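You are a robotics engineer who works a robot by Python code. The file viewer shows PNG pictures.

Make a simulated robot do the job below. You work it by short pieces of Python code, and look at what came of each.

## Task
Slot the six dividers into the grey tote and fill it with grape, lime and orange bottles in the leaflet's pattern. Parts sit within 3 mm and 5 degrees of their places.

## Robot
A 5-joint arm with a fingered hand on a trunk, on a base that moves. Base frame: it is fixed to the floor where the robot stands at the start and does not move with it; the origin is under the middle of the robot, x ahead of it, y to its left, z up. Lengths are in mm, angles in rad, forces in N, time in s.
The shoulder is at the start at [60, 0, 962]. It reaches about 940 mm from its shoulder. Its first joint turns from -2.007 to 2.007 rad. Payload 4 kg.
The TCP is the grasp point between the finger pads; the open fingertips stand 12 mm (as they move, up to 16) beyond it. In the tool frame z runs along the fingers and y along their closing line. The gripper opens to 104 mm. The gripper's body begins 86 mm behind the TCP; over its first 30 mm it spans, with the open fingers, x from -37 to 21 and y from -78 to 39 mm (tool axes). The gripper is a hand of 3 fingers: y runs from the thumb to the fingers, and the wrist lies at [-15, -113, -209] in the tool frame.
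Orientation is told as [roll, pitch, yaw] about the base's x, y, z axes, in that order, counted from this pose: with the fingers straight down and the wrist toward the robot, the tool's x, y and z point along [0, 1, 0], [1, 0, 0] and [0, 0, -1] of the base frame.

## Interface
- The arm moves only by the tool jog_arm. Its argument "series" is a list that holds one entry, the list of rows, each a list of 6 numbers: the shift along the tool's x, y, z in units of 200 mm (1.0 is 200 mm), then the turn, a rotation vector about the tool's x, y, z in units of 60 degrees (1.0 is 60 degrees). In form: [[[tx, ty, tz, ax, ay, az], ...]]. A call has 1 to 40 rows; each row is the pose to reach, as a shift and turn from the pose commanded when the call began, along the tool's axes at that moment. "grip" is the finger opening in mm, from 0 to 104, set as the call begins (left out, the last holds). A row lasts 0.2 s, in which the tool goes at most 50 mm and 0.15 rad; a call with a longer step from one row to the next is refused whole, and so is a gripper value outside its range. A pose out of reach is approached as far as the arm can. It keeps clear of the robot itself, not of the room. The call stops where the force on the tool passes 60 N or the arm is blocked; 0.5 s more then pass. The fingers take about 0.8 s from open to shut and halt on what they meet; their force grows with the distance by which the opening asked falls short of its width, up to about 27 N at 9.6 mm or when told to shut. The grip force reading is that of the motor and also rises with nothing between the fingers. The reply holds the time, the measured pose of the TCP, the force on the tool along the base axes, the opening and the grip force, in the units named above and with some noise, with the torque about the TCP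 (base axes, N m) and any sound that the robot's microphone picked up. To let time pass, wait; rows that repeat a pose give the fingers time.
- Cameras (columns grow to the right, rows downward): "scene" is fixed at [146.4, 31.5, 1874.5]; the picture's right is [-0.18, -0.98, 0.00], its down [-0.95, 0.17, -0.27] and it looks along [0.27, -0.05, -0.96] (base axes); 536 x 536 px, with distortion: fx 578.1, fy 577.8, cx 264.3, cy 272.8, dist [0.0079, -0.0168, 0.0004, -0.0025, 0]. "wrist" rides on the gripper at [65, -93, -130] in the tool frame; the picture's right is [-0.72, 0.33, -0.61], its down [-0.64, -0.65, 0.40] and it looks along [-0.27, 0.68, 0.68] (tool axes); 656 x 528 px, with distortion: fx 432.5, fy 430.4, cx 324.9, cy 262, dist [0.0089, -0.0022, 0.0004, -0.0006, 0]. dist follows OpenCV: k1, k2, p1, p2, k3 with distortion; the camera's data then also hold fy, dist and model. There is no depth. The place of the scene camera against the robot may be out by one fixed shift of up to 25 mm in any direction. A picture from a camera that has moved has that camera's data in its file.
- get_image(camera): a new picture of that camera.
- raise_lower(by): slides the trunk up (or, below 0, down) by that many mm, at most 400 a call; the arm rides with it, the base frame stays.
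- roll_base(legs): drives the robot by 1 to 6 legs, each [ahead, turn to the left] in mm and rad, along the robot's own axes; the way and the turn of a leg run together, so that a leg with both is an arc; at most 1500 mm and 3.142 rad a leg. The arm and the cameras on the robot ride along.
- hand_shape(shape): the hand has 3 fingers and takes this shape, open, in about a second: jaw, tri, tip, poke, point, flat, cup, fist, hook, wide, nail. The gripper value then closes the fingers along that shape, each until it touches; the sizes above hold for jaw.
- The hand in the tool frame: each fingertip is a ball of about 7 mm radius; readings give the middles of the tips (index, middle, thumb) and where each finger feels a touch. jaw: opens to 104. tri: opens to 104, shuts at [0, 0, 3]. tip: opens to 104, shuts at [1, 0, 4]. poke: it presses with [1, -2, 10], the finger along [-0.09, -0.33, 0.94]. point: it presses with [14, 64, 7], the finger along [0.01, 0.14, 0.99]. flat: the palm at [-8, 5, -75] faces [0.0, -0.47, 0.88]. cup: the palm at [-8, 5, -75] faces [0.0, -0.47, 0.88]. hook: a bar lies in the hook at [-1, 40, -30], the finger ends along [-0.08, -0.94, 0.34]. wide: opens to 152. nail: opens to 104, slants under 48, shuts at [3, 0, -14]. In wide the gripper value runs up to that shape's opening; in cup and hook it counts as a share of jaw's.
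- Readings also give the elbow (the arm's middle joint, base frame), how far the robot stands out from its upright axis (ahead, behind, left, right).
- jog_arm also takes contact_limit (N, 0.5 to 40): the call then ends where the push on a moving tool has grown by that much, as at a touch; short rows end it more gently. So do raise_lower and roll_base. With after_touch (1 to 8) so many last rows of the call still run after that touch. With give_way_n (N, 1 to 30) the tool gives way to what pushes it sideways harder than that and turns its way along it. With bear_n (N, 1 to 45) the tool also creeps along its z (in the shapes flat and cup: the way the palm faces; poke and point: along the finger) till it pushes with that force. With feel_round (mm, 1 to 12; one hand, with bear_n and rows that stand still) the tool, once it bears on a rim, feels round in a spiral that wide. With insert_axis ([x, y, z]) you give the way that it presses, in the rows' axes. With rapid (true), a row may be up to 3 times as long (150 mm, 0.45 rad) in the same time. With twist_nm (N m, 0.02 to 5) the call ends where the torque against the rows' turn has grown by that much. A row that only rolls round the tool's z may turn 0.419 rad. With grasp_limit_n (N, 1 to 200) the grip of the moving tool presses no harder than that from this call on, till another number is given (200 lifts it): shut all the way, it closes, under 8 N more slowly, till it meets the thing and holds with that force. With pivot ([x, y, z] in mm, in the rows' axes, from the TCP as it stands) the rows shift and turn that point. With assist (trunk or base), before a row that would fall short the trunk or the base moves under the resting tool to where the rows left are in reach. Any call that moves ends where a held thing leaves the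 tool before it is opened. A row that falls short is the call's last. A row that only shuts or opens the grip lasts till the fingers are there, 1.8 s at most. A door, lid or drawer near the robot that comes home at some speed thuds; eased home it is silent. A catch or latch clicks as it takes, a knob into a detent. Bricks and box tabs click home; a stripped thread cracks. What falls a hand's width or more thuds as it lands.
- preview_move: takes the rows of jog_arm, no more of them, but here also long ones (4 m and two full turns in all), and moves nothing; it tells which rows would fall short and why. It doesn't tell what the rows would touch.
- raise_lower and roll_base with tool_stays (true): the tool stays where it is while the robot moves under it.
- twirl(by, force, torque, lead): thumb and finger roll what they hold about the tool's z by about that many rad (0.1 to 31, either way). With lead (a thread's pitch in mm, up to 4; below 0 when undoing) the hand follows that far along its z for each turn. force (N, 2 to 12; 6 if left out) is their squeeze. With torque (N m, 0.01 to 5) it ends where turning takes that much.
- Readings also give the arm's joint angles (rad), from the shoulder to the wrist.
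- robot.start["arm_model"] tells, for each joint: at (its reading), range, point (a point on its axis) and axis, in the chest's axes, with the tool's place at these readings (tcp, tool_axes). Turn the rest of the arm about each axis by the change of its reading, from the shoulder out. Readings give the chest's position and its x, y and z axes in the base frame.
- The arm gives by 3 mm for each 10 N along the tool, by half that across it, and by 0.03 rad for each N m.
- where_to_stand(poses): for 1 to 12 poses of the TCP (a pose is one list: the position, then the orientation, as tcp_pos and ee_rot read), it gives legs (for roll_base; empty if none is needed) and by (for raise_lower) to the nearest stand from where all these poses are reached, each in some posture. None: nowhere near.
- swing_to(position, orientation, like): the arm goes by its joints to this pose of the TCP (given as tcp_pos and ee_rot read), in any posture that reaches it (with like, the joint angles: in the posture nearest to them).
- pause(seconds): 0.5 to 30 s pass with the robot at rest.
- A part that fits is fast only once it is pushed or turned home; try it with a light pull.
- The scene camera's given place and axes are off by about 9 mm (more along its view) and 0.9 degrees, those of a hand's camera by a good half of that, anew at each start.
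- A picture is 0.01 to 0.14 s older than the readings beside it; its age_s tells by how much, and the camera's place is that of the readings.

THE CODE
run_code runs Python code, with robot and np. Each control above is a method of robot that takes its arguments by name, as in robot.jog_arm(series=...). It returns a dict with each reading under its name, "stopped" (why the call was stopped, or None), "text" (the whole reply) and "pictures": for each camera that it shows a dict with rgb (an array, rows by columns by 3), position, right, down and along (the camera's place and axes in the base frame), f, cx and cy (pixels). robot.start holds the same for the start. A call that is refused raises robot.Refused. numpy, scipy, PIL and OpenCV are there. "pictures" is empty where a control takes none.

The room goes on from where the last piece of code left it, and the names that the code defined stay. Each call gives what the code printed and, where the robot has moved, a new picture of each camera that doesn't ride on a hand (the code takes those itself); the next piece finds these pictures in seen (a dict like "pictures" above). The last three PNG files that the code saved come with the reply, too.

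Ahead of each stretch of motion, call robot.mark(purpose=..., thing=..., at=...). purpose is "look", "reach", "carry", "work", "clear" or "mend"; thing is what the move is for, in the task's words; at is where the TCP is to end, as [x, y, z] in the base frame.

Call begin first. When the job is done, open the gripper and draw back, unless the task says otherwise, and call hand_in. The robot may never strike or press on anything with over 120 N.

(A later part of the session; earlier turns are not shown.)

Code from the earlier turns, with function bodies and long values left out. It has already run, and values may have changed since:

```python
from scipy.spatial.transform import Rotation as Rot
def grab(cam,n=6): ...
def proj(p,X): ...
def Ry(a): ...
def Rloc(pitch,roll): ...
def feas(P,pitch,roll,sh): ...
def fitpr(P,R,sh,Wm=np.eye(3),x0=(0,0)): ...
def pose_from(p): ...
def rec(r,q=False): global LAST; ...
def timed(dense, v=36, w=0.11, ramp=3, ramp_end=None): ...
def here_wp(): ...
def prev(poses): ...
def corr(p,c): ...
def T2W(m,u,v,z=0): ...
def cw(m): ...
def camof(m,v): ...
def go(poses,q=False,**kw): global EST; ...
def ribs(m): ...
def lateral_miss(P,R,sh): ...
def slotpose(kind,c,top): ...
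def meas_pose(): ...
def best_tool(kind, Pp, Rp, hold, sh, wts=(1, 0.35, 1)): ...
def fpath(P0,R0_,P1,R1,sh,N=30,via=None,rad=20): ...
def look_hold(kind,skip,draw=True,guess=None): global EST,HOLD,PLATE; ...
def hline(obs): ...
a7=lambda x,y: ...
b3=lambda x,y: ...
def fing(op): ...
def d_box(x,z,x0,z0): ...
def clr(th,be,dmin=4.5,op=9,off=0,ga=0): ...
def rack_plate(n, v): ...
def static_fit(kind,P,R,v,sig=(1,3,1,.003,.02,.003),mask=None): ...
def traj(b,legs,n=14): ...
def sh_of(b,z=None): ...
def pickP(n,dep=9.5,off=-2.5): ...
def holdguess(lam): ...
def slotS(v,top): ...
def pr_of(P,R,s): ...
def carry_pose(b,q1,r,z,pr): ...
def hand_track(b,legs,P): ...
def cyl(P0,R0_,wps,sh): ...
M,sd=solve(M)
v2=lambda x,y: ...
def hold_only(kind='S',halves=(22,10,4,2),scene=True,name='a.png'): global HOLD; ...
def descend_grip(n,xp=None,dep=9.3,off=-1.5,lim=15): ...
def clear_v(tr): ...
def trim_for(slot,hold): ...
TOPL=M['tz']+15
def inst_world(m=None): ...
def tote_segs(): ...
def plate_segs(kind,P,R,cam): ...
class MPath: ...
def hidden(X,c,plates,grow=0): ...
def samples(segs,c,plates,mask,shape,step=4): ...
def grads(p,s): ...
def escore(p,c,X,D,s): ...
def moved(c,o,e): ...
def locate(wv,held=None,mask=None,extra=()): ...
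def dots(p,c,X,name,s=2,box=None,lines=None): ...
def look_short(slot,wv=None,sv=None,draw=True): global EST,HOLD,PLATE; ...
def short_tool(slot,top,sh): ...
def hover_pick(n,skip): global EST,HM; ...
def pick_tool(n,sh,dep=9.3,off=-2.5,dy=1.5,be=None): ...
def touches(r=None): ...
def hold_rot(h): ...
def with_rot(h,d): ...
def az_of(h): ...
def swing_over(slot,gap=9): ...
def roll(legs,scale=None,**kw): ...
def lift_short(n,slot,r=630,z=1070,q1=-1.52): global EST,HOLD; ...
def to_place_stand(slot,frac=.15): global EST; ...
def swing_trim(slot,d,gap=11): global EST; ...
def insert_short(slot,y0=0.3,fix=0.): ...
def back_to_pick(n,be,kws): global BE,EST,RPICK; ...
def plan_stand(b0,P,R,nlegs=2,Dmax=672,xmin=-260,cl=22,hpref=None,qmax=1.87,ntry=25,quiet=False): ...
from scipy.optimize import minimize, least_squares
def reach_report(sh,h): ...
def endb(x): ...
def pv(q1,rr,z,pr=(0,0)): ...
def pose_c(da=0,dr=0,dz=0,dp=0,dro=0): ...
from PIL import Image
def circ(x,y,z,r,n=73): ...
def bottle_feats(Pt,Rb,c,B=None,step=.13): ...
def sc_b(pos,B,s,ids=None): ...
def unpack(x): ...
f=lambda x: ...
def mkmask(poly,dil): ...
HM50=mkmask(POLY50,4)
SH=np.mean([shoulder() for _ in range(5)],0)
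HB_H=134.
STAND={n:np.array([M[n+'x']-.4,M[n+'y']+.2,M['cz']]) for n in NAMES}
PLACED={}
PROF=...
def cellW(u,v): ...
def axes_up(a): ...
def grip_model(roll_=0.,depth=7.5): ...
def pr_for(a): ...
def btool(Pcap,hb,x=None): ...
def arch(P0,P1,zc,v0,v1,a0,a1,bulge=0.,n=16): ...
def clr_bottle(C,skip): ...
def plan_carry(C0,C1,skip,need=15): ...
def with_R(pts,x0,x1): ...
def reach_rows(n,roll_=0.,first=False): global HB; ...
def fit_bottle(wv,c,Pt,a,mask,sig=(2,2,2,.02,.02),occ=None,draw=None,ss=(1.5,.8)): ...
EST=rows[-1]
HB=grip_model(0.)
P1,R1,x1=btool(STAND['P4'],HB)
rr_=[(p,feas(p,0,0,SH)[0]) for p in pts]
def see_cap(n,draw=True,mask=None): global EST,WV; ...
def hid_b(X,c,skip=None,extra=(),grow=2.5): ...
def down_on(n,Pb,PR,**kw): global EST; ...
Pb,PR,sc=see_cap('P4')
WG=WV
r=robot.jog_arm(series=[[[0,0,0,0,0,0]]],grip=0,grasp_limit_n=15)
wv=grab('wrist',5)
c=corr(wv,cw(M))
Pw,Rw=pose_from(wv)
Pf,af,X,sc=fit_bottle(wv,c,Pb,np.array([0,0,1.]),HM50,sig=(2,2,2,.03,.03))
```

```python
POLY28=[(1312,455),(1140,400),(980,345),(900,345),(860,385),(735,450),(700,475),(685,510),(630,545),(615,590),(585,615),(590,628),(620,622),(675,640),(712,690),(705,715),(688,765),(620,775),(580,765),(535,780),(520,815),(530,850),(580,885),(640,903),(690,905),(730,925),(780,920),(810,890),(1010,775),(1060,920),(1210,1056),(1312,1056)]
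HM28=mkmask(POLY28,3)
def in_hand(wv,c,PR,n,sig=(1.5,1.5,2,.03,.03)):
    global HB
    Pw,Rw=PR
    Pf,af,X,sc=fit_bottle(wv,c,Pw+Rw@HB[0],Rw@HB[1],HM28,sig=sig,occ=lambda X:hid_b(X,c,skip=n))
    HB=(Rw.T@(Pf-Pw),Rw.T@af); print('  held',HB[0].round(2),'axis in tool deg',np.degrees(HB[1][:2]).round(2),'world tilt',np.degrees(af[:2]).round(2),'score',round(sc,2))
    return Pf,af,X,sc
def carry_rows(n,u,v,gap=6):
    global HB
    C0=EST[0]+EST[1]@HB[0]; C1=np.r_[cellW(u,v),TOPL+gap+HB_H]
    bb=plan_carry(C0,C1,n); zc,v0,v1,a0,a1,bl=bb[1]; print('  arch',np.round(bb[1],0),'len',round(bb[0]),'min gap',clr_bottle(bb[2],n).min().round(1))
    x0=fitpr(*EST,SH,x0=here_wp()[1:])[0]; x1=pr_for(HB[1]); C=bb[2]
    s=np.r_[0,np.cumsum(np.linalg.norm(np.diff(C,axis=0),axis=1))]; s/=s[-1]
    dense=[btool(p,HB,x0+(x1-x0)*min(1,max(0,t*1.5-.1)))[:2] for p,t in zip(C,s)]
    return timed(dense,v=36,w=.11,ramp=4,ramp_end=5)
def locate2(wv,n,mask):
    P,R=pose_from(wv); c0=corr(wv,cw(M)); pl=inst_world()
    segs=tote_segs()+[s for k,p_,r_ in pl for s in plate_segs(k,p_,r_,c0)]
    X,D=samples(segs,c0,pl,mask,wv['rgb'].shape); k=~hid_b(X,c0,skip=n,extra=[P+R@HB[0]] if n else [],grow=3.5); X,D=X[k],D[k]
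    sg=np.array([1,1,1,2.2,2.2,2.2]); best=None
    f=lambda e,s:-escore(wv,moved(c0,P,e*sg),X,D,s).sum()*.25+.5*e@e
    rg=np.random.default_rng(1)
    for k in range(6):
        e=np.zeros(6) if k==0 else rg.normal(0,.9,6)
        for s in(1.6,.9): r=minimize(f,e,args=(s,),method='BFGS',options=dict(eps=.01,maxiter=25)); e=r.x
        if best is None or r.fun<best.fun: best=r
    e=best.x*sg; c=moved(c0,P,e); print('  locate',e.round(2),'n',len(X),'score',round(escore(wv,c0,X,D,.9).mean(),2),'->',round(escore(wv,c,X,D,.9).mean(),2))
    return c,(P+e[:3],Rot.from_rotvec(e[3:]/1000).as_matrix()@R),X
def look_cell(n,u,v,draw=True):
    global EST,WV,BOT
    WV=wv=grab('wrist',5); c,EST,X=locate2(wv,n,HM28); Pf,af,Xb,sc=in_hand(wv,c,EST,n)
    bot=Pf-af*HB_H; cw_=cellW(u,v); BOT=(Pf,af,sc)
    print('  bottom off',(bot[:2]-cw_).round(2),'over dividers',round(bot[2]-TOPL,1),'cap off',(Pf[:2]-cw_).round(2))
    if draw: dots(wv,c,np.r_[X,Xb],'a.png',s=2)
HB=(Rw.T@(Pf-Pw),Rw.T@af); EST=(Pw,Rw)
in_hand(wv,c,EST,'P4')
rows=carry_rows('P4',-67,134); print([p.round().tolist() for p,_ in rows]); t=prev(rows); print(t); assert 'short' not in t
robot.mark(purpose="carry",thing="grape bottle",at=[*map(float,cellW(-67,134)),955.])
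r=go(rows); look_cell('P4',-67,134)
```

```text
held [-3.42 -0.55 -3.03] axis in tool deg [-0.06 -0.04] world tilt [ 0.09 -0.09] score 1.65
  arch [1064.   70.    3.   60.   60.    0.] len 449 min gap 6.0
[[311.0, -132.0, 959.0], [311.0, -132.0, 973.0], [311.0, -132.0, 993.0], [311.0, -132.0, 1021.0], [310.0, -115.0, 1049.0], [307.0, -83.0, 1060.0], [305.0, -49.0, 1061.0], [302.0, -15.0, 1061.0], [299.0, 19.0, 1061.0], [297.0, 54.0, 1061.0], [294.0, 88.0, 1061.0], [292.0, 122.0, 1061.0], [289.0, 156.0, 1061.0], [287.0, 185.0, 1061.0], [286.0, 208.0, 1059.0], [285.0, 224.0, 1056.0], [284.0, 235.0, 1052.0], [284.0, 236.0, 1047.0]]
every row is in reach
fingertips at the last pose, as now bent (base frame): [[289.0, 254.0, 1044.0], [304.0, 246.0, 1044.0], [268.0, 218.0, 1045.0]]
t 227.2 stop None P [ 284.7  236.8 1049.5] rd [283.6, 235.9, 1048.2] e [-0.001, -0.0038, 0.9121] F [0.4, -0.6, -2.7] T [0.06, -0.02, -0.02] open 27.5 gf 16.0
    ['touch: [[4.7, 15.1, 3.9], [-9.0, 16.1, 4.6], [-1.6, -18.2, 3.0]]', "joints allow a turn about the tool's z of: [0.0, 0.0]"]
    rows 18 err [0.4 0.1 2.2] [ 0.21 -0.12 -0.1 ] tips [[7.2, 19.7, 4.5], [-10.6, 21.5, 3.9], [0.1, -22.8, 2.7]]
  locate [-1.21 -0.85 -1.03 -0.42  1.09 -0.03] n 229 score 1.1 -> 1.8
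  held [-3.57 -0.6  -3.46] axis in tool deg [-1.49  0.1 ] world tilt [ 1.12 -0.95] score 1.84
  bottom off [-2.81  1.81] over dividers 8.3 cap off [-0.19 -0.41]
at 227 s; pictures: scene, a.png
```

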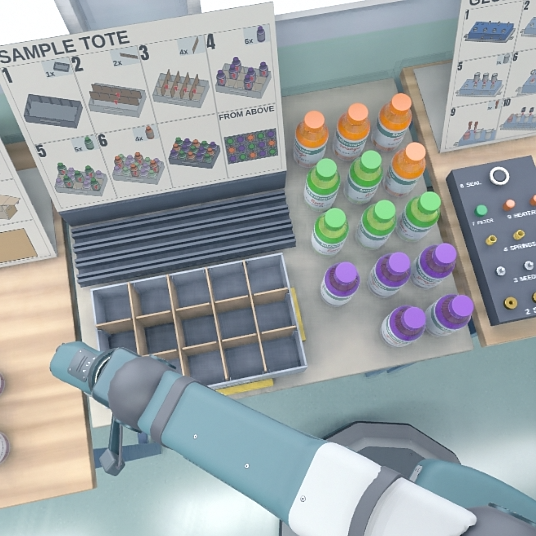

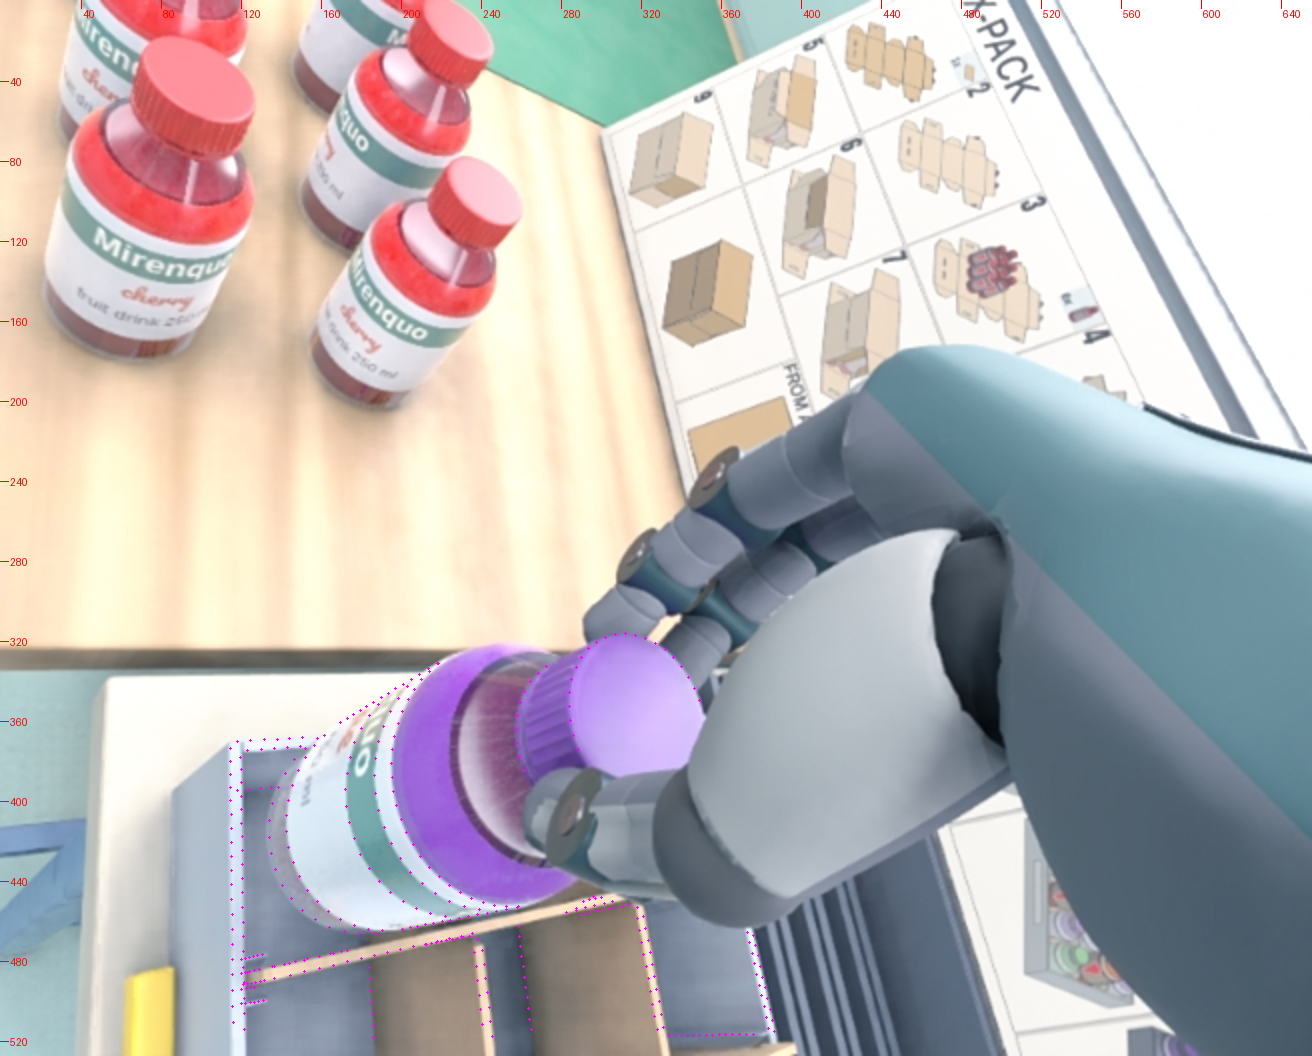

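```python
def align_rows(u,v,gap=3.):
    P1,R1,x1=btool(np.r_[cellW(u,v),TOPL+gap+HB_H],HB); x0=fitpr(*EST,SH,x0=here_wp()[1:])[0]
    n=max(1,int(np.ceil(max(np.linalg.norm(P1-EST[0])/4.8,np.linalg.norm(x1-x0)/.03))))
    return [(EST[0]+(P1-EST[0])*t,feas(EST[0]+(P1-EST[0])*t,*(x0+(x1-x0)*t),SH)[0]) for t in np.arange(1,n+1)/n],x1
rows,x1=align_rows(-67,134); print(x1); r=go(rows,contact_limit=4); look_cell('P4',-67,134)
```

```text
[-0.   -0.04]
t 228.1 stop None P [ 282.3  237.  1042.4] rd [283.4, 236.0, 1041.8] e [-0.0246, -0.0009, 0.9479] F [0.4, -0.6, -2.2] T [0.0, 0.01, -0.01] open 27.5 gf 15.0
    ['touch: [[4.8, 15.3, 3.8], [-9.4, 15.9, 3.9], [-1.1, -17.9, 2.9]]', "joints allow a turn about the tool's z of: [0.0, 0.0]"]
    rows 2 err [-0.8  0.3 -1.1] [ 0.01  0.08 -0.01] tips [[7.2, 19.7, 4.5], [-10.6, 21.5, 3.9], [0.1, -22.8, 2.7]]
  locate [ 0.92 -0.07  0.22 -0.38 -0.73 -0.92] n 231 score 1.62 -> 1.89
  held [-3.63 -0.77 -3.58] axis in tool deg [-1.88 -0.01] world tilt [ 0.3 -0.3] score 1.84
  bottom off [-1.25  1.29] over dividers 2.6 cap off [-0.54  0.58]
at 228 s; pictures: scene, a.png
```

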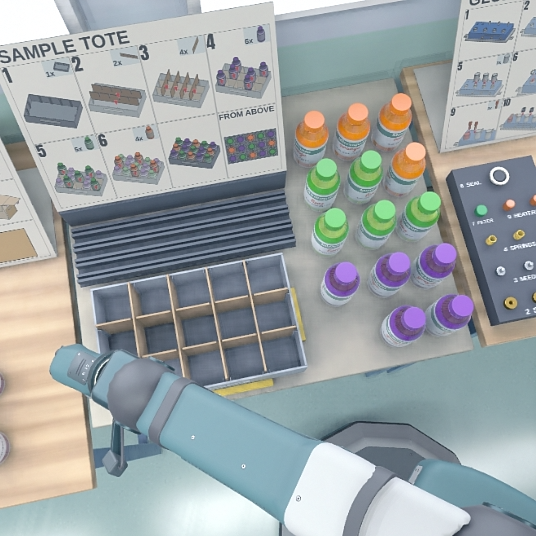

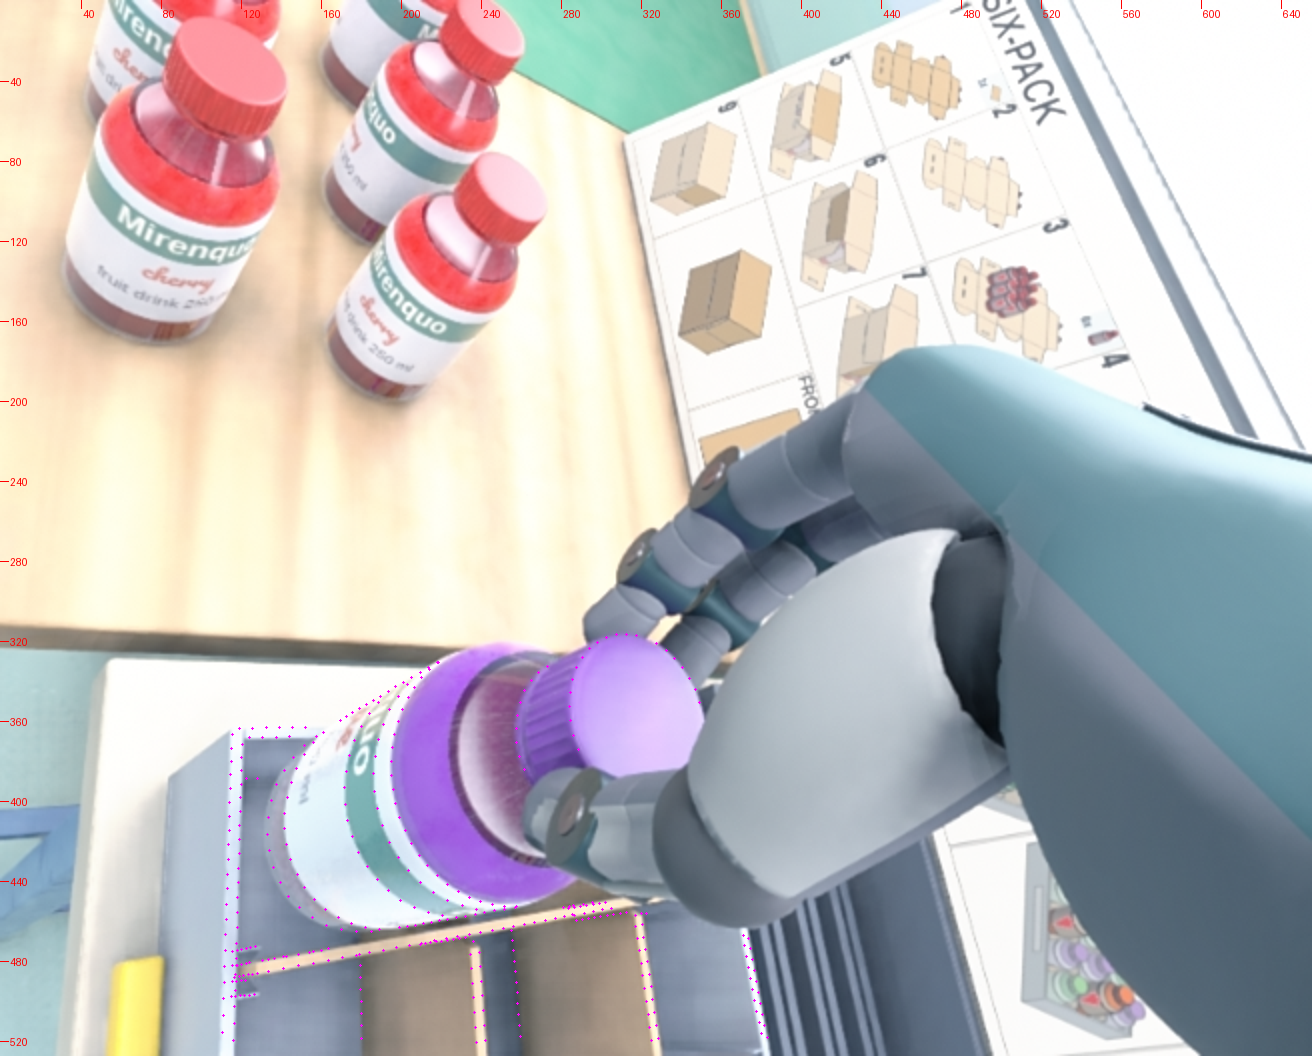

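```python
ZC=958.6
def insert_rows(u,v,drift=.35,over=.8,fix=1.):
    hb=(HB[0],Ry(np.radians(drift))@HB[1]); cw_=cellW(u,v)
    x0=fitpr(*EST,SH,x0=here_wp()[1:])[0]; x1=x0+(pr_for(hb[1])-x0)*fix
    zc=(EST[0]+EST[1]@HB[0])[2]; z1=min(zc-1,max(TOPL+HB_H+1.5,zc-9))
    def pose(z,lever):
        R=feas(np.r_[cw_,z],*x1,SH)[0]; a=R@hb[1]; return btool(np.r_[cw_+a[:2]*lever,z],hb,x1)[:2]
    P1,R1=pose(z1,HB_H); n=max(1,int(np.ceil(max(np.linalg.norm(P1-EST[0])/4.8,np.linalg.norm(x1-x0)/.03))))
    rows=[(EST[0]+(P1-EST[0])*t,feas(EST[0]+(P1-EST[0])*t,*(x0+(x1-x0)*t),SH)[0]) for t in np.arange(1,n+1)/n]
    zs=np.r_[z1-2.5,np.linspace(z1-6.5,ZC-over+2.5,int(np.ceil((z1-6.5-ZC+over-2.5)/4.95))+1),ZC-over]
    return rows+[pose(z,HB_H-(z1-z)*.5) for z in zs]
rows=insert_rows(-67,134); print((Ry(np.radians(.35))@HB[1]),HB[1],len(rows))
r=go(rows,contact_limit=5); look_cell('P4',-67,134)
```

```text
[-0.04 -0.   -1.  ] [-0.03 -0.   -1.  ] 20
t 233.1 stop stopped in row 20: the force on the tool changed by as much as was asked; the commanded pose now lies on the row's line, as far along as the tool got P [286.  235.6 957.1] rd [283.2, 235.4, 956.4] e [-0.0397, 0.0006, 0.9688] F [0.2, -0.3, -0.8] T [0.01, 0.0, 0.0] open 27.1 gf 15.0
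    ['touch: [[4.6, 14.5, 4.2], [-9.5, 15.9, 3.9], [-0.1, -18.2, 3.1]]', "joints allow a turn about the tool's z of: [0.0, 0.0]", "stopped in row 20: the force on the tool changed by as much as was asked; the commanded pose now lies on the row's line, as far along as the tool got"]
    rows 20 err [ 0.9 -0.8  2.6] [-0.05 -0.06  0.11] tips [[7.2, 19.7, 4.5], [-10.9, 20.2, 4.3], [1.2, -22.7, 3.0]]
  locate [-1.57  1.33 -0.19  0.16 -1.52 -0.76] n 192 score 0.95 -> 1.95
  held [-2.94 -1.36 -4.18] axis in tool deg [-0.76 -0.21] world tilt [-1.43  0.7 ] score 1.42
  bottom off [ 3.1 -1.1] over dividers -82.5 cap off [-0.24  0.54]
at 233 s; pictures: scene, a.png
```

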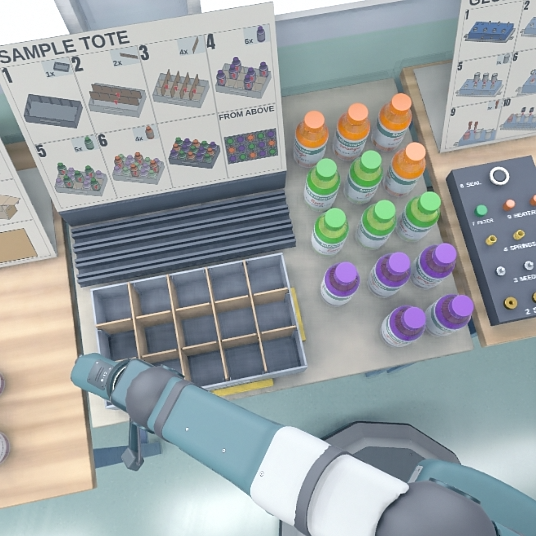

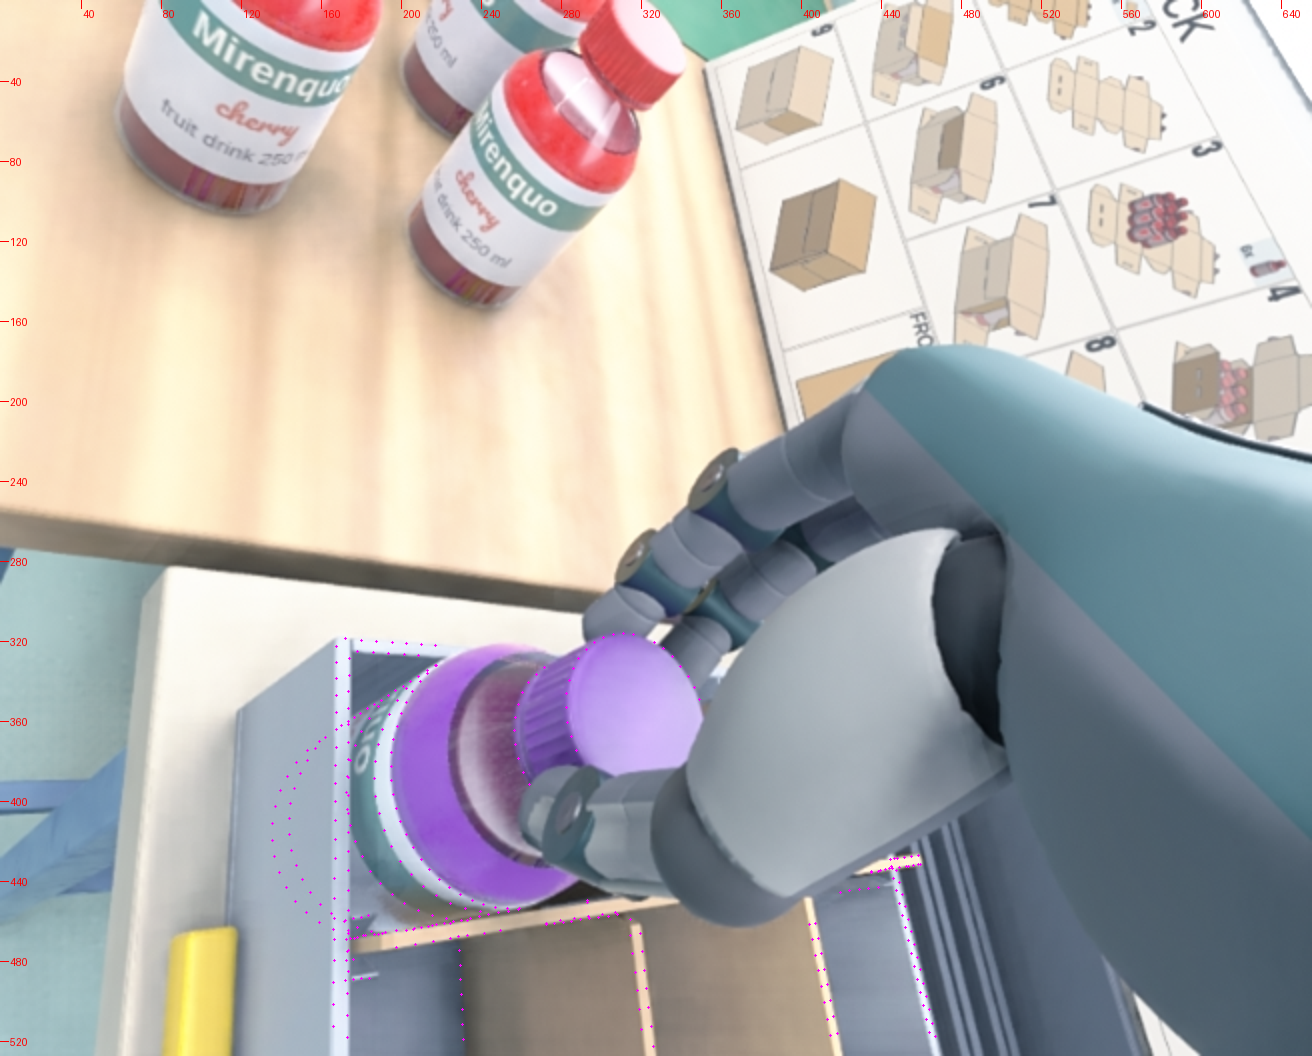

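```python
def in_hand(wv,c,PR,n,sig=(1.5,1.5,2,.03,.03)):
    global HB
    Pw,Rw=PR; pl=inst_world()
    Pf,af,X,sc=fit_bottle(wv,c,Pw+Rw@HB[0],Rw@HB[1],HM28,sig=sig,occ=lambda X:hid_b(X,c,skip=n)|hidden(X,c,pl,grow=2.))
    HB=(Rw.T@(Pf-Pw),Rw.T@af); print('  held',HB[0].round(2),'axis in tool deg',np.degrees(HB[1][:2]).round(2),'world tilt',np.degrees(af[:2]).round(2),'score',round(sc,2),'cap z',Pf[2].round(1))
    return Pf,af,X,sc
HB=(np.array([-3.6,-.8,-3.8]),np.array([-.03,0,-1.])/np.hypot(.03,1)); look_cell('P4',-67,134,draw=False)
def scene_check():
    sv=grab('scene',3); cs=camof(M,'s0'); a=sv['rgb'].astype(float); out={}
    for n,p in {**STAND,**PLACED}.items():
        X=circ(*p,17.67,25)[:-1]; t=np.linspace(0,2*np.pi,25)[:-1]; D=np.c_[-np.sin(t),np.cos(t),0*t]
        rr=minimize(lambda e:-escore(sv,cs,X+[e[0],e[1],0],D,.8).sum()+.1*e@e,[0,0],method='Nelder-Mead',options=dict(initial_simplex=[[0,0],[1.2,0],[0,1.2]],xatol=.05,fatol=.01))
        q=proj(cs,p)[0].round().astype(int); col=a[q[1]-3:q[1]+4,q[0]-3:q[0]+4].mean((0,1))
        k='P' if col[2]>col[1]+50 else 'G' if col[1]>col[0]+40 and col[1]>col[2]+30 else 'O' if col[0]>col[2]+70 else '?'
        out[n]=(rr.x,k)
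    print('  scene:',' '.join(f"{n}{'' if k==n[0] else '(hidden)'}{np.round(x,1).tolist() if k==n[0] else ''}" for n,(x,k) in out.items())); return out
def release_to(n_old,cell,n,roll_=0.):
    global HB,EST
    PLACED[n_old]=np.r_[cellW(*cell),ZC]; STAND.pop(n_old,None); CELL[n_old]=cell
    HB=grip_model(roll_); P1,R1,x1=btool(STAND[n],HB); x0=fitpr(*EST,SH,x0=here_wp()[1:])[0]
    pts=arch(EST[0],P1+[0,0,26],EST[0][2]+44,19,2,45,60)
    rows=[EST]+timed(with_R(pts,x0,x1),v=40,w=.11,ramp=3,ramp_end=4)
    t=prev(rows); assert 'short' not in t,t
    robot.mark(purpose="reach",thing=THING[n[0]],at=[float(v) for v in P1])
    return go(rows,grip=44)
THING=dict(P='grape bottle',G='lime bottle',O='orange bottle'); CELL={}
def grip_model(roll_=0.,depth=7.5):
    from scipy.optimize import brentq
    pi=brentq(lambda p:Rloc(p,roll_)[2,1],-.5,.5); a=Rloc(pi,roll_).T@[0,0,1.]
    return (np.array([-2.9,-.3,4.])+a*depth,a)
ZC=960.; scene_check()
r=release_to('P4',(-67,134),'P1')
Pb,PR,sc=see_cap('P1'); scene_check();
```

```text
locate [-1.57  1.33 -0.19  0.18 -1.55 -0.79] n 192 score 0.95 -> 1.96
  held [-3.05 -1.23 -4.06] axis in tool deg [-0.86 -0.1 ] world tilt [-1.29  0.74] score 1.76 cap z 961.1
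  bottom off [ 2.95 -1.14] over dividers -82.6 cap off [-0.07  0.59]
Traceback (most recent call last):
  File "code112", line 31, in <module>
    ZC=960.; scene_check()
             ~~~~~~~~~~~^^
  File "code112", line 9, in scene_check
    sv=grab('scene',3); cs=camof(M,'s0'); a=sv['rgb'].astype(float); out={}
                           ~~~~~^^^^^^^^
  File "code12", line 3, in camof
    c=corr(VIEWS[v],cw(m) if v[0]=='w' else cs(m))
                                            ~~^^^
TypeError: 'dict' object is not callable
at 233 s; pictures: none, as the robot has not moved
```

```python
cs=lambda m:np.array([m['cs%d'%i] for i in range(6)])
SCAM=camof(M,'s0')
def scene_check():
    sv=grab('scene',3); a=sv['rgb'].astype(float); out={}
    for n,p in {**STAND,**PLACED}.items():
        X=circ(*p,17.67,25)[:-1]; t=np.linspace(0,2*np.pi,25)[:-1]; D=np.c_[-np.sin(t),np.cos(t),0*t]
        rr=minimize(lambda e:-escore(sv,SCAM,X+[e[0],e[1],0],D,.8).sum()+.1*e@e,[0,0],method='Nelder-Mead',options=dict(initial_simplex=[[0,0],[1.2,0],[0,1.2]],xatol=.05,fatol=.01))
        q=proj(SCAM,p)[0].round().astype(int); col=a[q[1]-3:q[1]+4,q[0]-3:q[0]+4].mean((0,1))
        k='P' if col[2]>col[1]+50 else 'G' if col[1]>col[0]+40 and col[1]>col[2]+30 else 'O' if col[0]>col[2]+70 else '?'
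        out[n]=(rr.x,k)
    print('  scene:',' '.join(f"{n}{'' if k==n[0] else '(hidden)'}{np.round(x,1).tolist() if k==n[0] else ''}" for n,(x,k) in out.items())); return out
o=scene_check(); assert o['P1'][1]=='P' and np.abs(o['P1'][0]).max()<2
r=release_to('P4',(-67,134),'P1')
Pb,PR,sc=see_cap('P1'); scene_check();
```

```text
  scene: P1[0.1, -0.1] P2[0.2, -0.3] P3[0.4, -0.2] P4(hidden) P5[0.4, -0.4] P6[0.4, -0.3] G1[0.5, -0.2] G2[0.4, -0.2] G3[0.2, -0.3] G4[0.3, -0.2] G5[0.6, -0.3] O1[0.4, -0.0] O2[0.5, -0.0] O3[0.7, -0.2] O4[0.2, -0.2]
t 237.3 stop None P [ 382.7 -158.1  976.1] rd [380.6, -158.4, 977.5] e [-0.0006, 0.0057, 0.2411] F [0.2, 0.6, 0.1] T [0.01, -0.01, 0.01] open 43.3 gf 0.1
    ["joints allow a turn about the tool's z of: [0.0, 0.0]"]
    rows 16 err [-2.  -1.2 -1.3] [-0.1   0.32  0.09] tips [[6.5, 29.0, 4.2], [-10.8, 29.3, 4.2], [0.3, -30.1, 2.9]]
  cap [ 385.3 -161.3  955.2] vs listed [ 1.3 -1.3 -0.4] score 1.64 in tool [-3.7  1.9 20.9] wanted [-2.9 -0.3 -3.5]
  scene: P1[0.2, 0.4] P2(hidden) P3[0.4, -0.2] P5(hidden) P6(hidden) G1[0.5, -0.3] G2[0.4, -0.2] G3[0.0, -0.2] G4[0.4, -0.2] G5[0.5, -0.3] O1[0.4, -0.0] O2[0.5, -0.0] O3[0.7, -0.1] O4[0.2, -0.2] P4[1.6, -1.3]
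at 237 s; pictures: scene, a.png
```

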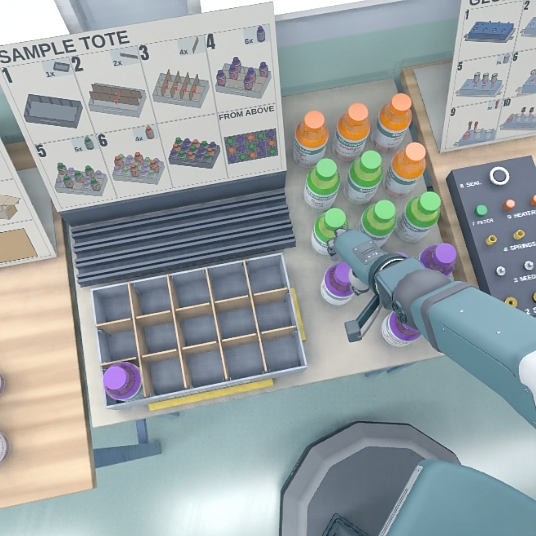

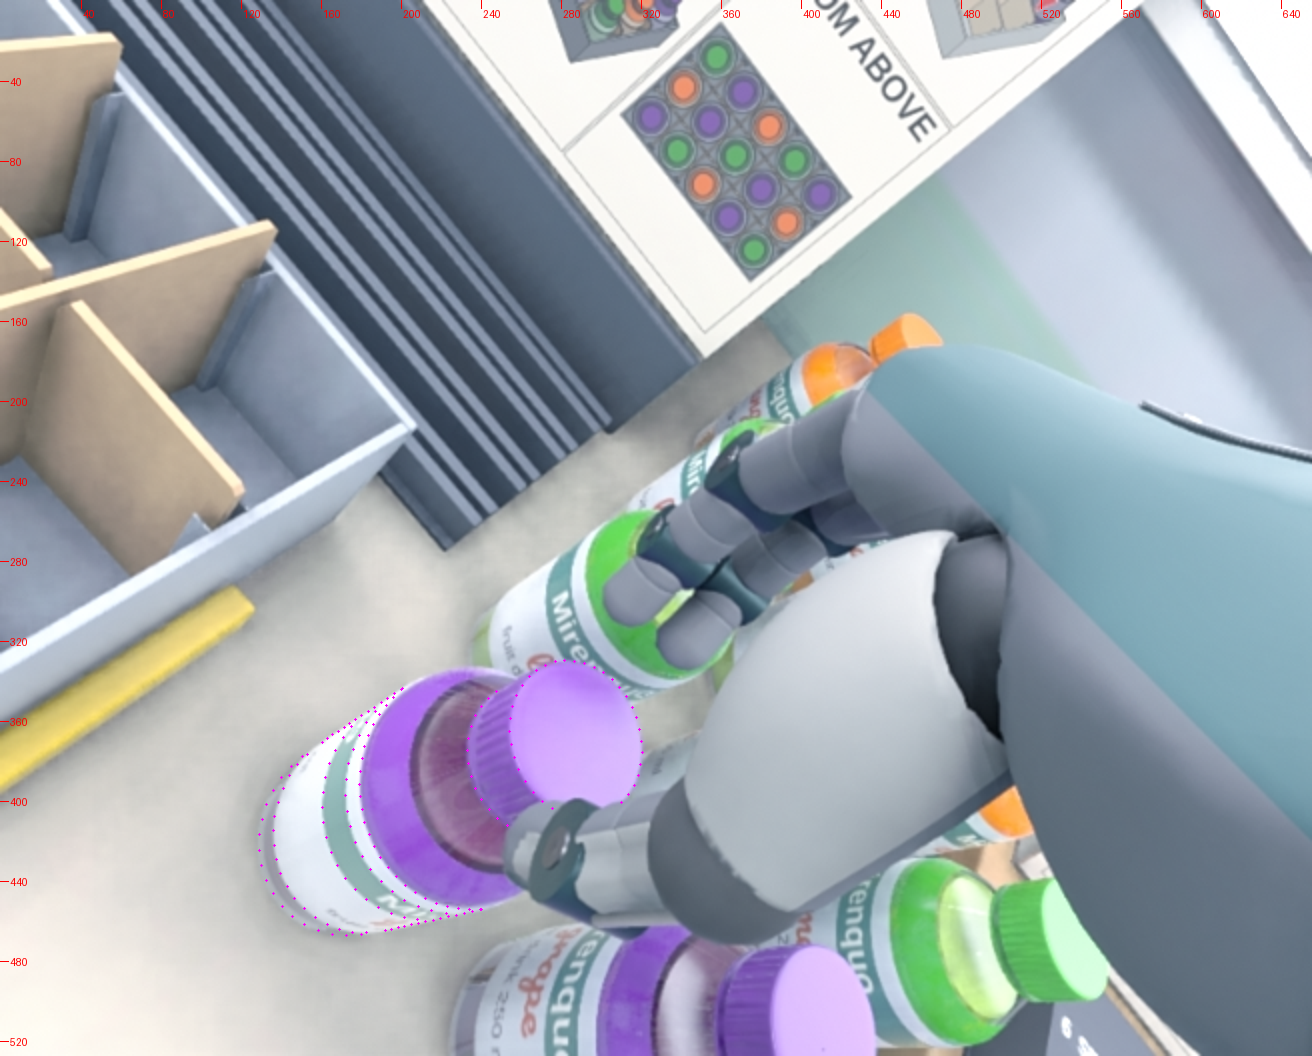

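```python
POLY44=[(1312,455),(1140,400),(980,345),(900,345),(860,385),(760,425),(720,432),(698,480),(645,515),(630,560),(600,585),(606,618),(652,632),(662,665),(700,672),(735,650),(688,760),(680,790),(600,803),(565,797),(520,812),(500,850),(512,890),(565,922),(635,943),(680,930),(720,945),(770,943),(810,910),(1010,783),(1060,920),(1210,1056),(1312,1056)]
HM50=mkmask(POLY44,3)
def take(n,Pb,PR,force=12):
    global EST,HB
    r=down_on(n,Pb,PR); assert not r['stopped'],r['stopped']
    Pb,PR,sc=see_cap(n,draw=False); e=PR[1].T@(Pb-PR[0])-HB[0]; assert sc>1.2 and np.abs(e[:2]).max()<2.6 and abs(e[2])<2.6,(sc,e)
    r=robot.jog_arm(series=[[[0,0,0,0,0,0]]],grip=0,grasp_limit_n=force); rec(r); assert 24<r['opening']<34 and "-," not in r['text'].split('touch:')[1].split('\n')[0]
    wv=grab('wrist',5); c=corr(wv,cw(M)); EST=pose_from(wv); in_hand(wv,c,EST,n)
def carry(n,u,v):
    rows=carry_rows(n,u,v); t=prev(rows); assert 'short' not in t,t
    robot.mark(purpose="carry",thing=THING[n[0]],at=[*map(float,cellW(u,v)),957.])
    r=go(rows); assert not r['stopped'] and r['opening']>22,r['stopped']; look_cell(n,u,v); return r
take('P1',Pb,PR); r=carry('P1',67,67)
```

```text
t 238.7 stop None P [ 384.5 -159.5  952.4] rd [384.7, -158.6, 952.7] e [-0.0009, -0.0009, 0.2376] F [0.3, -1.1, 0.0] T [0.0, -0.02, 0.01] open 43.3 gf 0.1
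    ["joints allow a turn about the tool's z of: [0.0, 0.0]"]
    rows 5 err [-0.3 -0.7  0.7] [ 0.03 -0.11  0.11] tips [[6.5, 29.0, 4.2], [-10.8, 29.3, 4.2], [0.3, -30.1, 2.9]]
  cap [ 384.2 -162.1  955.2] vs listed [-1.1 -0.8 -0.4] score 1.68 in tool [-2.4 -0.9 -2.8] wanted [-2.9 -0.3 -3.5]
t 239.8 stop None P [ 384.6 -159.4  952.5] rd [384.8, -158.5, 952.8] e [-0.0008, -0.0007, 0.2376] F [-0.2, 1.1, 0.9] T [0.0, -0.01, 0.0] open 28.8 gf 12.1
    ['mean force: [-0.1, 0.04, -0.07]', 'touch: [[5.4, 15.2, 3.4], [-10.0, 16.1, 3.1], [-0.8, -18.0, 2.7]]', "joints allow a turn about the tool's z of: [0.0, 0.0]"]
  held [-2.73 -0.54 -2.36] axis in tool deg [-0.11  0.43] world tilt [0.39 0.03] score 1.7 cap z 954.9
  arch [1064.   15.    3.   60.   60.    0.] len 399 min gap 6.0
t 243.5 stop None P [ 420.9  169.6 1047.9] rd [420.0, 168.4, 1048.2] e [0.0024, -0.0052, 0.6962] F [0.3, -0.8, -3.8] T [0.0, -0.01, 0.02] open 27.8 gf 12.0
    ['touch: [[5.3, 14.8, 3.8], [-10.3, 16.3, 3.7], [-0.9, -18.3, 3.2]]', "joints allow a turn about the tool's z of: [0.0, 0.0]"]
    rows 16 err [ 1.2 -0.2  0.7] [ 0.14  0.29 -0.31] tips [[6.2, 18.9, 4.6], [-10.7, 20.9, 4.5], [1.2, -23.1, 2.9]]
  locate [-0.82  0.48 -0.44  0.96 -0.85 -0.29] n 399 score 1.34 -> 1.61
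  held [-2.85 -0.43 -2.26] axis in tool deg [-0.66  0.93] world tilt [ 0.95 -0.26] score 1.88 cap z 1049.7
  bottom off [-1.24  1.45] over dividers 6.0 cap off [0.98 0.83]
at 244 s; pictures: scene, a.png
```

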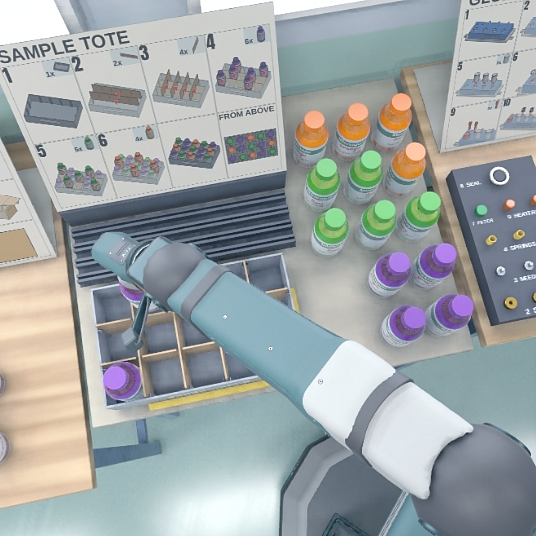

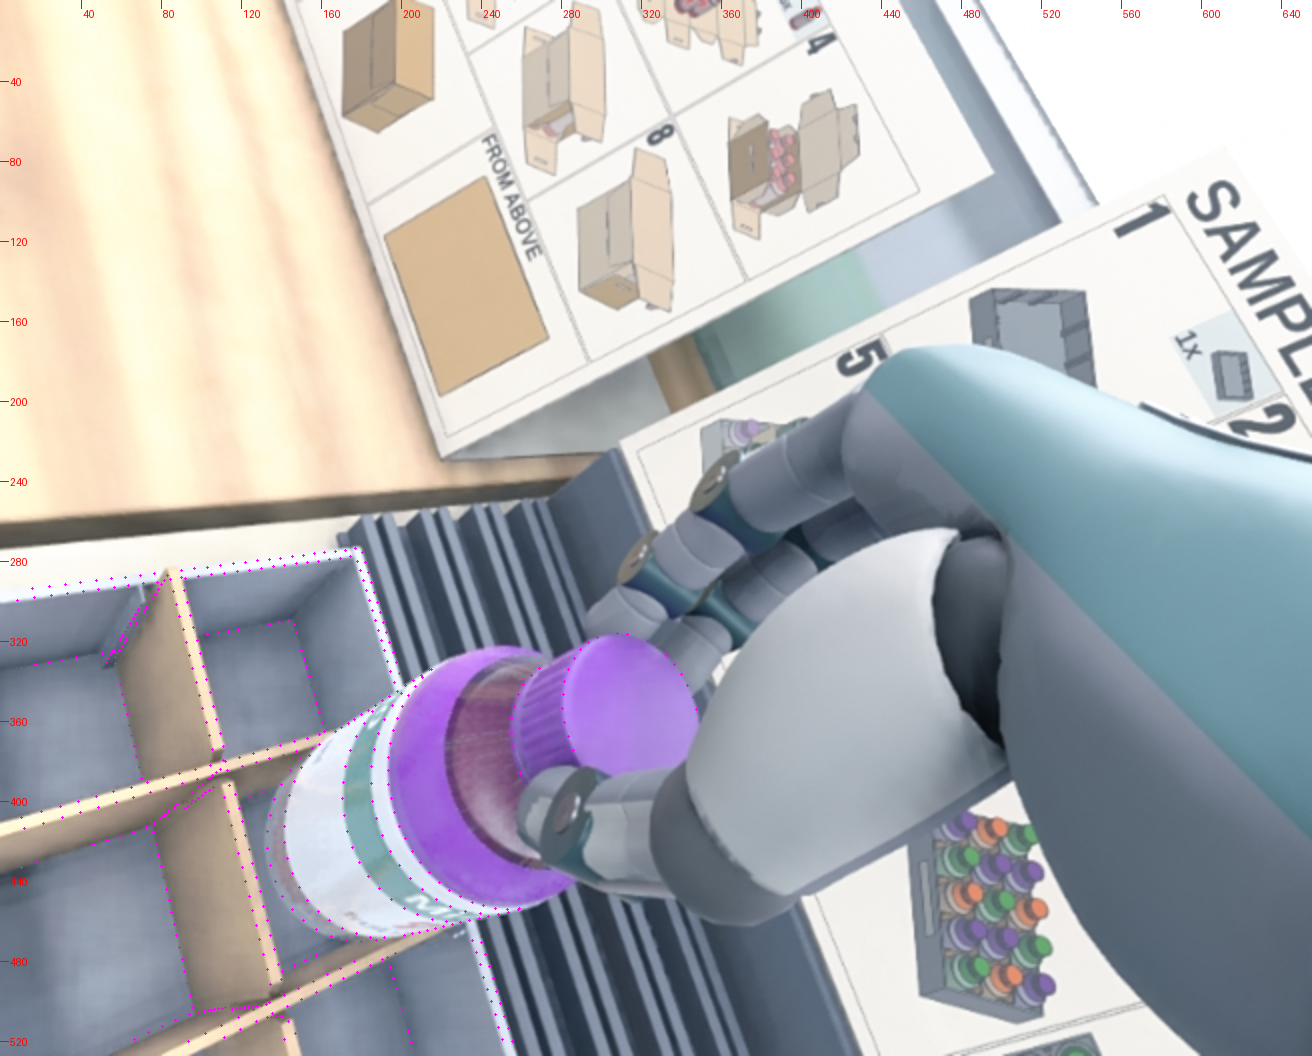

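```python
def put(n,u,v):
    rows=insert_rows(u,v,drift=.1,over=.8); r=go(rows,contact_limit=5); look_cell(n,u,v)
    ok=BOT[0][2]<ZC+2.2; print('  seated' if ok else '  NOT SEATED'); return ok
ok=put('P1',67,67)
```

```text
t 248.1 stop None P [420.6 169.3 958.1] rd [419.4, 169.1, 958.8] e [-0.0146, -0.0215, 0.7187] F [-0.5, 0.0, -1.8] T [0.01, -0.01, 0.01] open 27.0 gf 11.8
    ['touch: [[5.7, 15.2, 3.7], [-9.7, 15.4, 4.6], [-0.8, -18.2, 3.6]]', "joints allow a turn about the tool's z of: [0.0, 0.0]"]
    rows 20 err [ 0.9 -0.   1.5] [ 0.13 -0.23  0.11] tips [[6.2, 18.9, 4.6], [-10.7, 20.9, 4.5], [-0.6, -23.3, 3.0]]
  locate [-0.71  1.05 -0.27  0.38 -1.03  0.14] n 417 score 1.12 -> 1.62
  held [-3.12 -0.66 -2.57] axis in tool deg [-0.8   0.88] world tilt [-0.35 -0.23] score 1.62 cap z 960.4
  bottom off [1.65 1.29] over dividers -83.3 cap off [0.83 0.76]
  seated
at 248 s; pictures: scene, a.png
```

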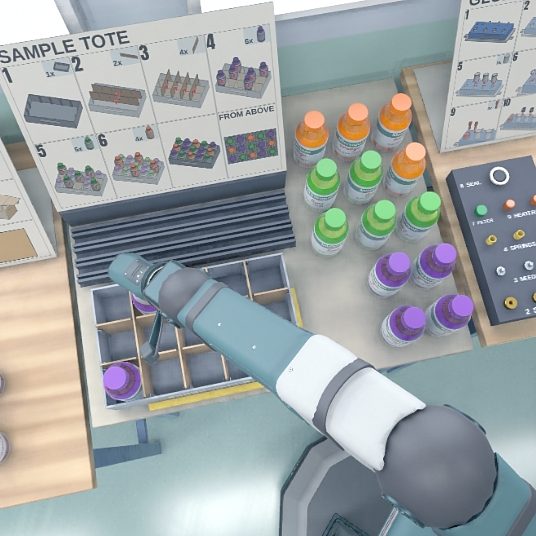

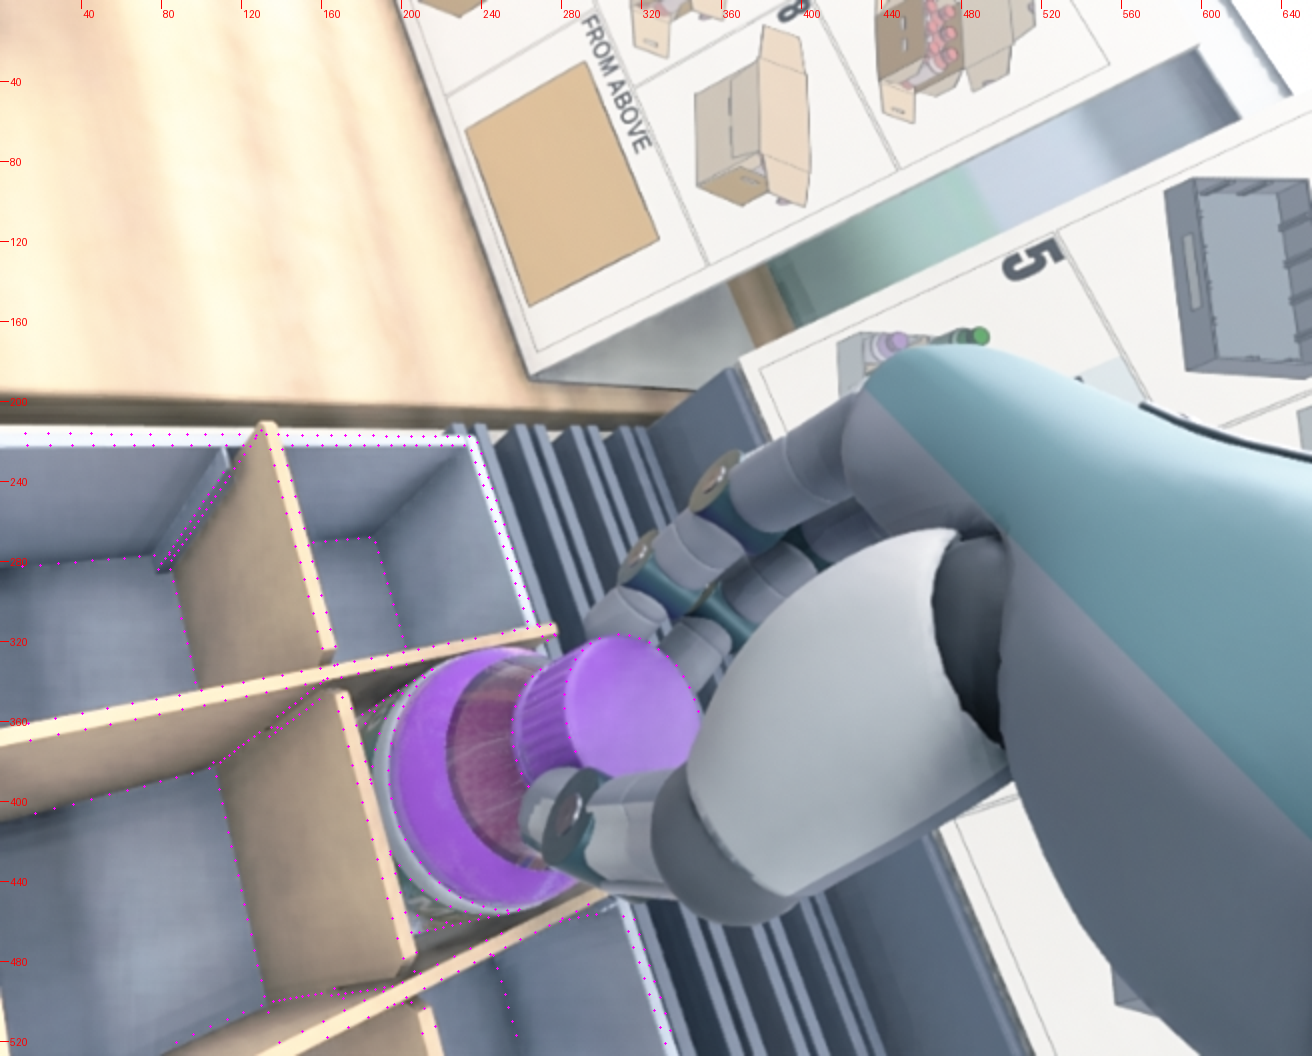

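```python
def cellW(u,v):
    uu=u+np.sign(u)*.1; vv=v+(.3 if abs(v)<100 else .2+np.sign(v)*.1); return T2W(M,uu,vv,0)[:2]
def put(n,u,v):
    rows=insert_rows(u,v,drift=.05,over=1.5); r=go(rows,contact_limit=5); look_cell(n,u,v)
    ok=BOT[0][2]<ZC+2.; print('  seated' if ok else '  NOT SEATED'); return ok
def fetch(old,oldcell,n,cell,roll_=0.):
    o=scene_check(); assert o[n][1]!=n[0] or np.abs(o[n][0]).max()<2.5
    r=release_to(old,oldcell,n,roll_); assert not r['stopped']
    Pb,PR,sc=see_cap(n); assert sc>1.2 and np.linalg.norm((Pb-STAND[n])[:2])<4.5,'cap not where listed'
    take(n,Pb,PR); return carry(n,*cell)
r=fetch('P1',(67,67),'P5',(0,67))
```

```text
scene: P1(hidden) P2[0.3, -0.2] P3[0.4, -0.2] P5[0.4, -0.3] P6[0.4, -0.3] G1[0.5, -0.2] G2[0.4, -0.2] G3[0.2, -0.2] G4[0.3, -0.2] G5[0.6, -0.3] O1[0.4, -0.1] O2[0.5, -0.0] O3[0.7, -0.2] O4[0.2, -0.2] P4[1.6, -1.3]
t 252.5 stop None P [ 288.4 -249.   981.4] rd [287.4, -249.3, 979.5] e [-0.0016, 0.0032, 0.0739] F [0.2, 0.6, 0.3] T [0.01, -0.03, 0.0] open 44.0 gf 0.1
    ["joints allow a turn about the tool's z of: [0.0, 0.0]"]
    rows 17 err [-0.4 -1.5  2.3] [-0.09  0.2  -0.03] tips [[5.7, 30.3, 3.6], [-11.0, 29.4, 4.4], [-0.6, -29.9, 2.8]]
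  cap [ 288.9 -252.   956.2] vs listed [ 0.7 -1.4  0.6] score 1.65 in tool [-3.   0.4 25.2] wanted [-2.9 -0.3 -3.5]
t 254.1 stop None P [ 289.  -249.4  951.7] rd [288.3, -249.4, 952.0] e [-0.0022, 0.0022, 0.0735] F [-0.3, 0.4, 0.5] T [0.01, 0.0, 0.0] open 44.0 gf 0.0
    ["joints allow a turn about the tool's z of: [0.0, 0.0]"]
    rows 6 err [-0.4 -0.3 -0.5] [-0.16  0.11  0.17] tips [[5.7, 30.3, 3.6], [-11.0, 29.4, 4.4], [-0.6, -29.9, 2.8]]
  cap [ 288.4 -251.9  956.3] vs listed [-0.5  0.1  0.7] score 1.71 in tool [-2.5 -0.8 -4.5] wanted [-2.9 -0.3 -3.5]
t 255.2 stop None P [ 289. -250.  952.] rd [288.5, -251.3, 950.4] e [-0.0031, 0.0021, 0.073] F [0.1, 0.5, 1.3] T [0.01, -0.02, -0.01] open 29.1 gf 9.8
    ['mean force: [-0.01, 0.22, 0.25]', 'touch: [[5.3, 13.5, 5.5], -, [-0.4, -19.5, 3.1]]', "joints allow a turn about the tool's z of: [0.0, 0.0]"]
Traceback (most recent call last):
  File "code116", line 11, in <module>
    r=fetch('P1',(67,67),'P5',(0,67))
  File "code116", line 10, in fetch
    take(n,Pb,PR); return carry(n,*cell)
    ~~~~^^^^^^^^^
  File "code114", line 7, in take
    r=robot.jog_arm(series=[[[0,0,0,0,0,0]]],grip=0,grasp_limit_n=force); rec(r); assert 24<r['opening']<34 and "-," not in r['text'].split('touch:')[1].split('\n')[0]
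                                                                                         ^^^^^^^^^^^^^^^^^^^^^^^^^^^^^^^^^^^^^^^^^^^^^^^^^^^^^^^^^^^^^^^^^^^^^^^^^^^^^^
AssertionError
at 255 s; pictures: scene, a.png
```

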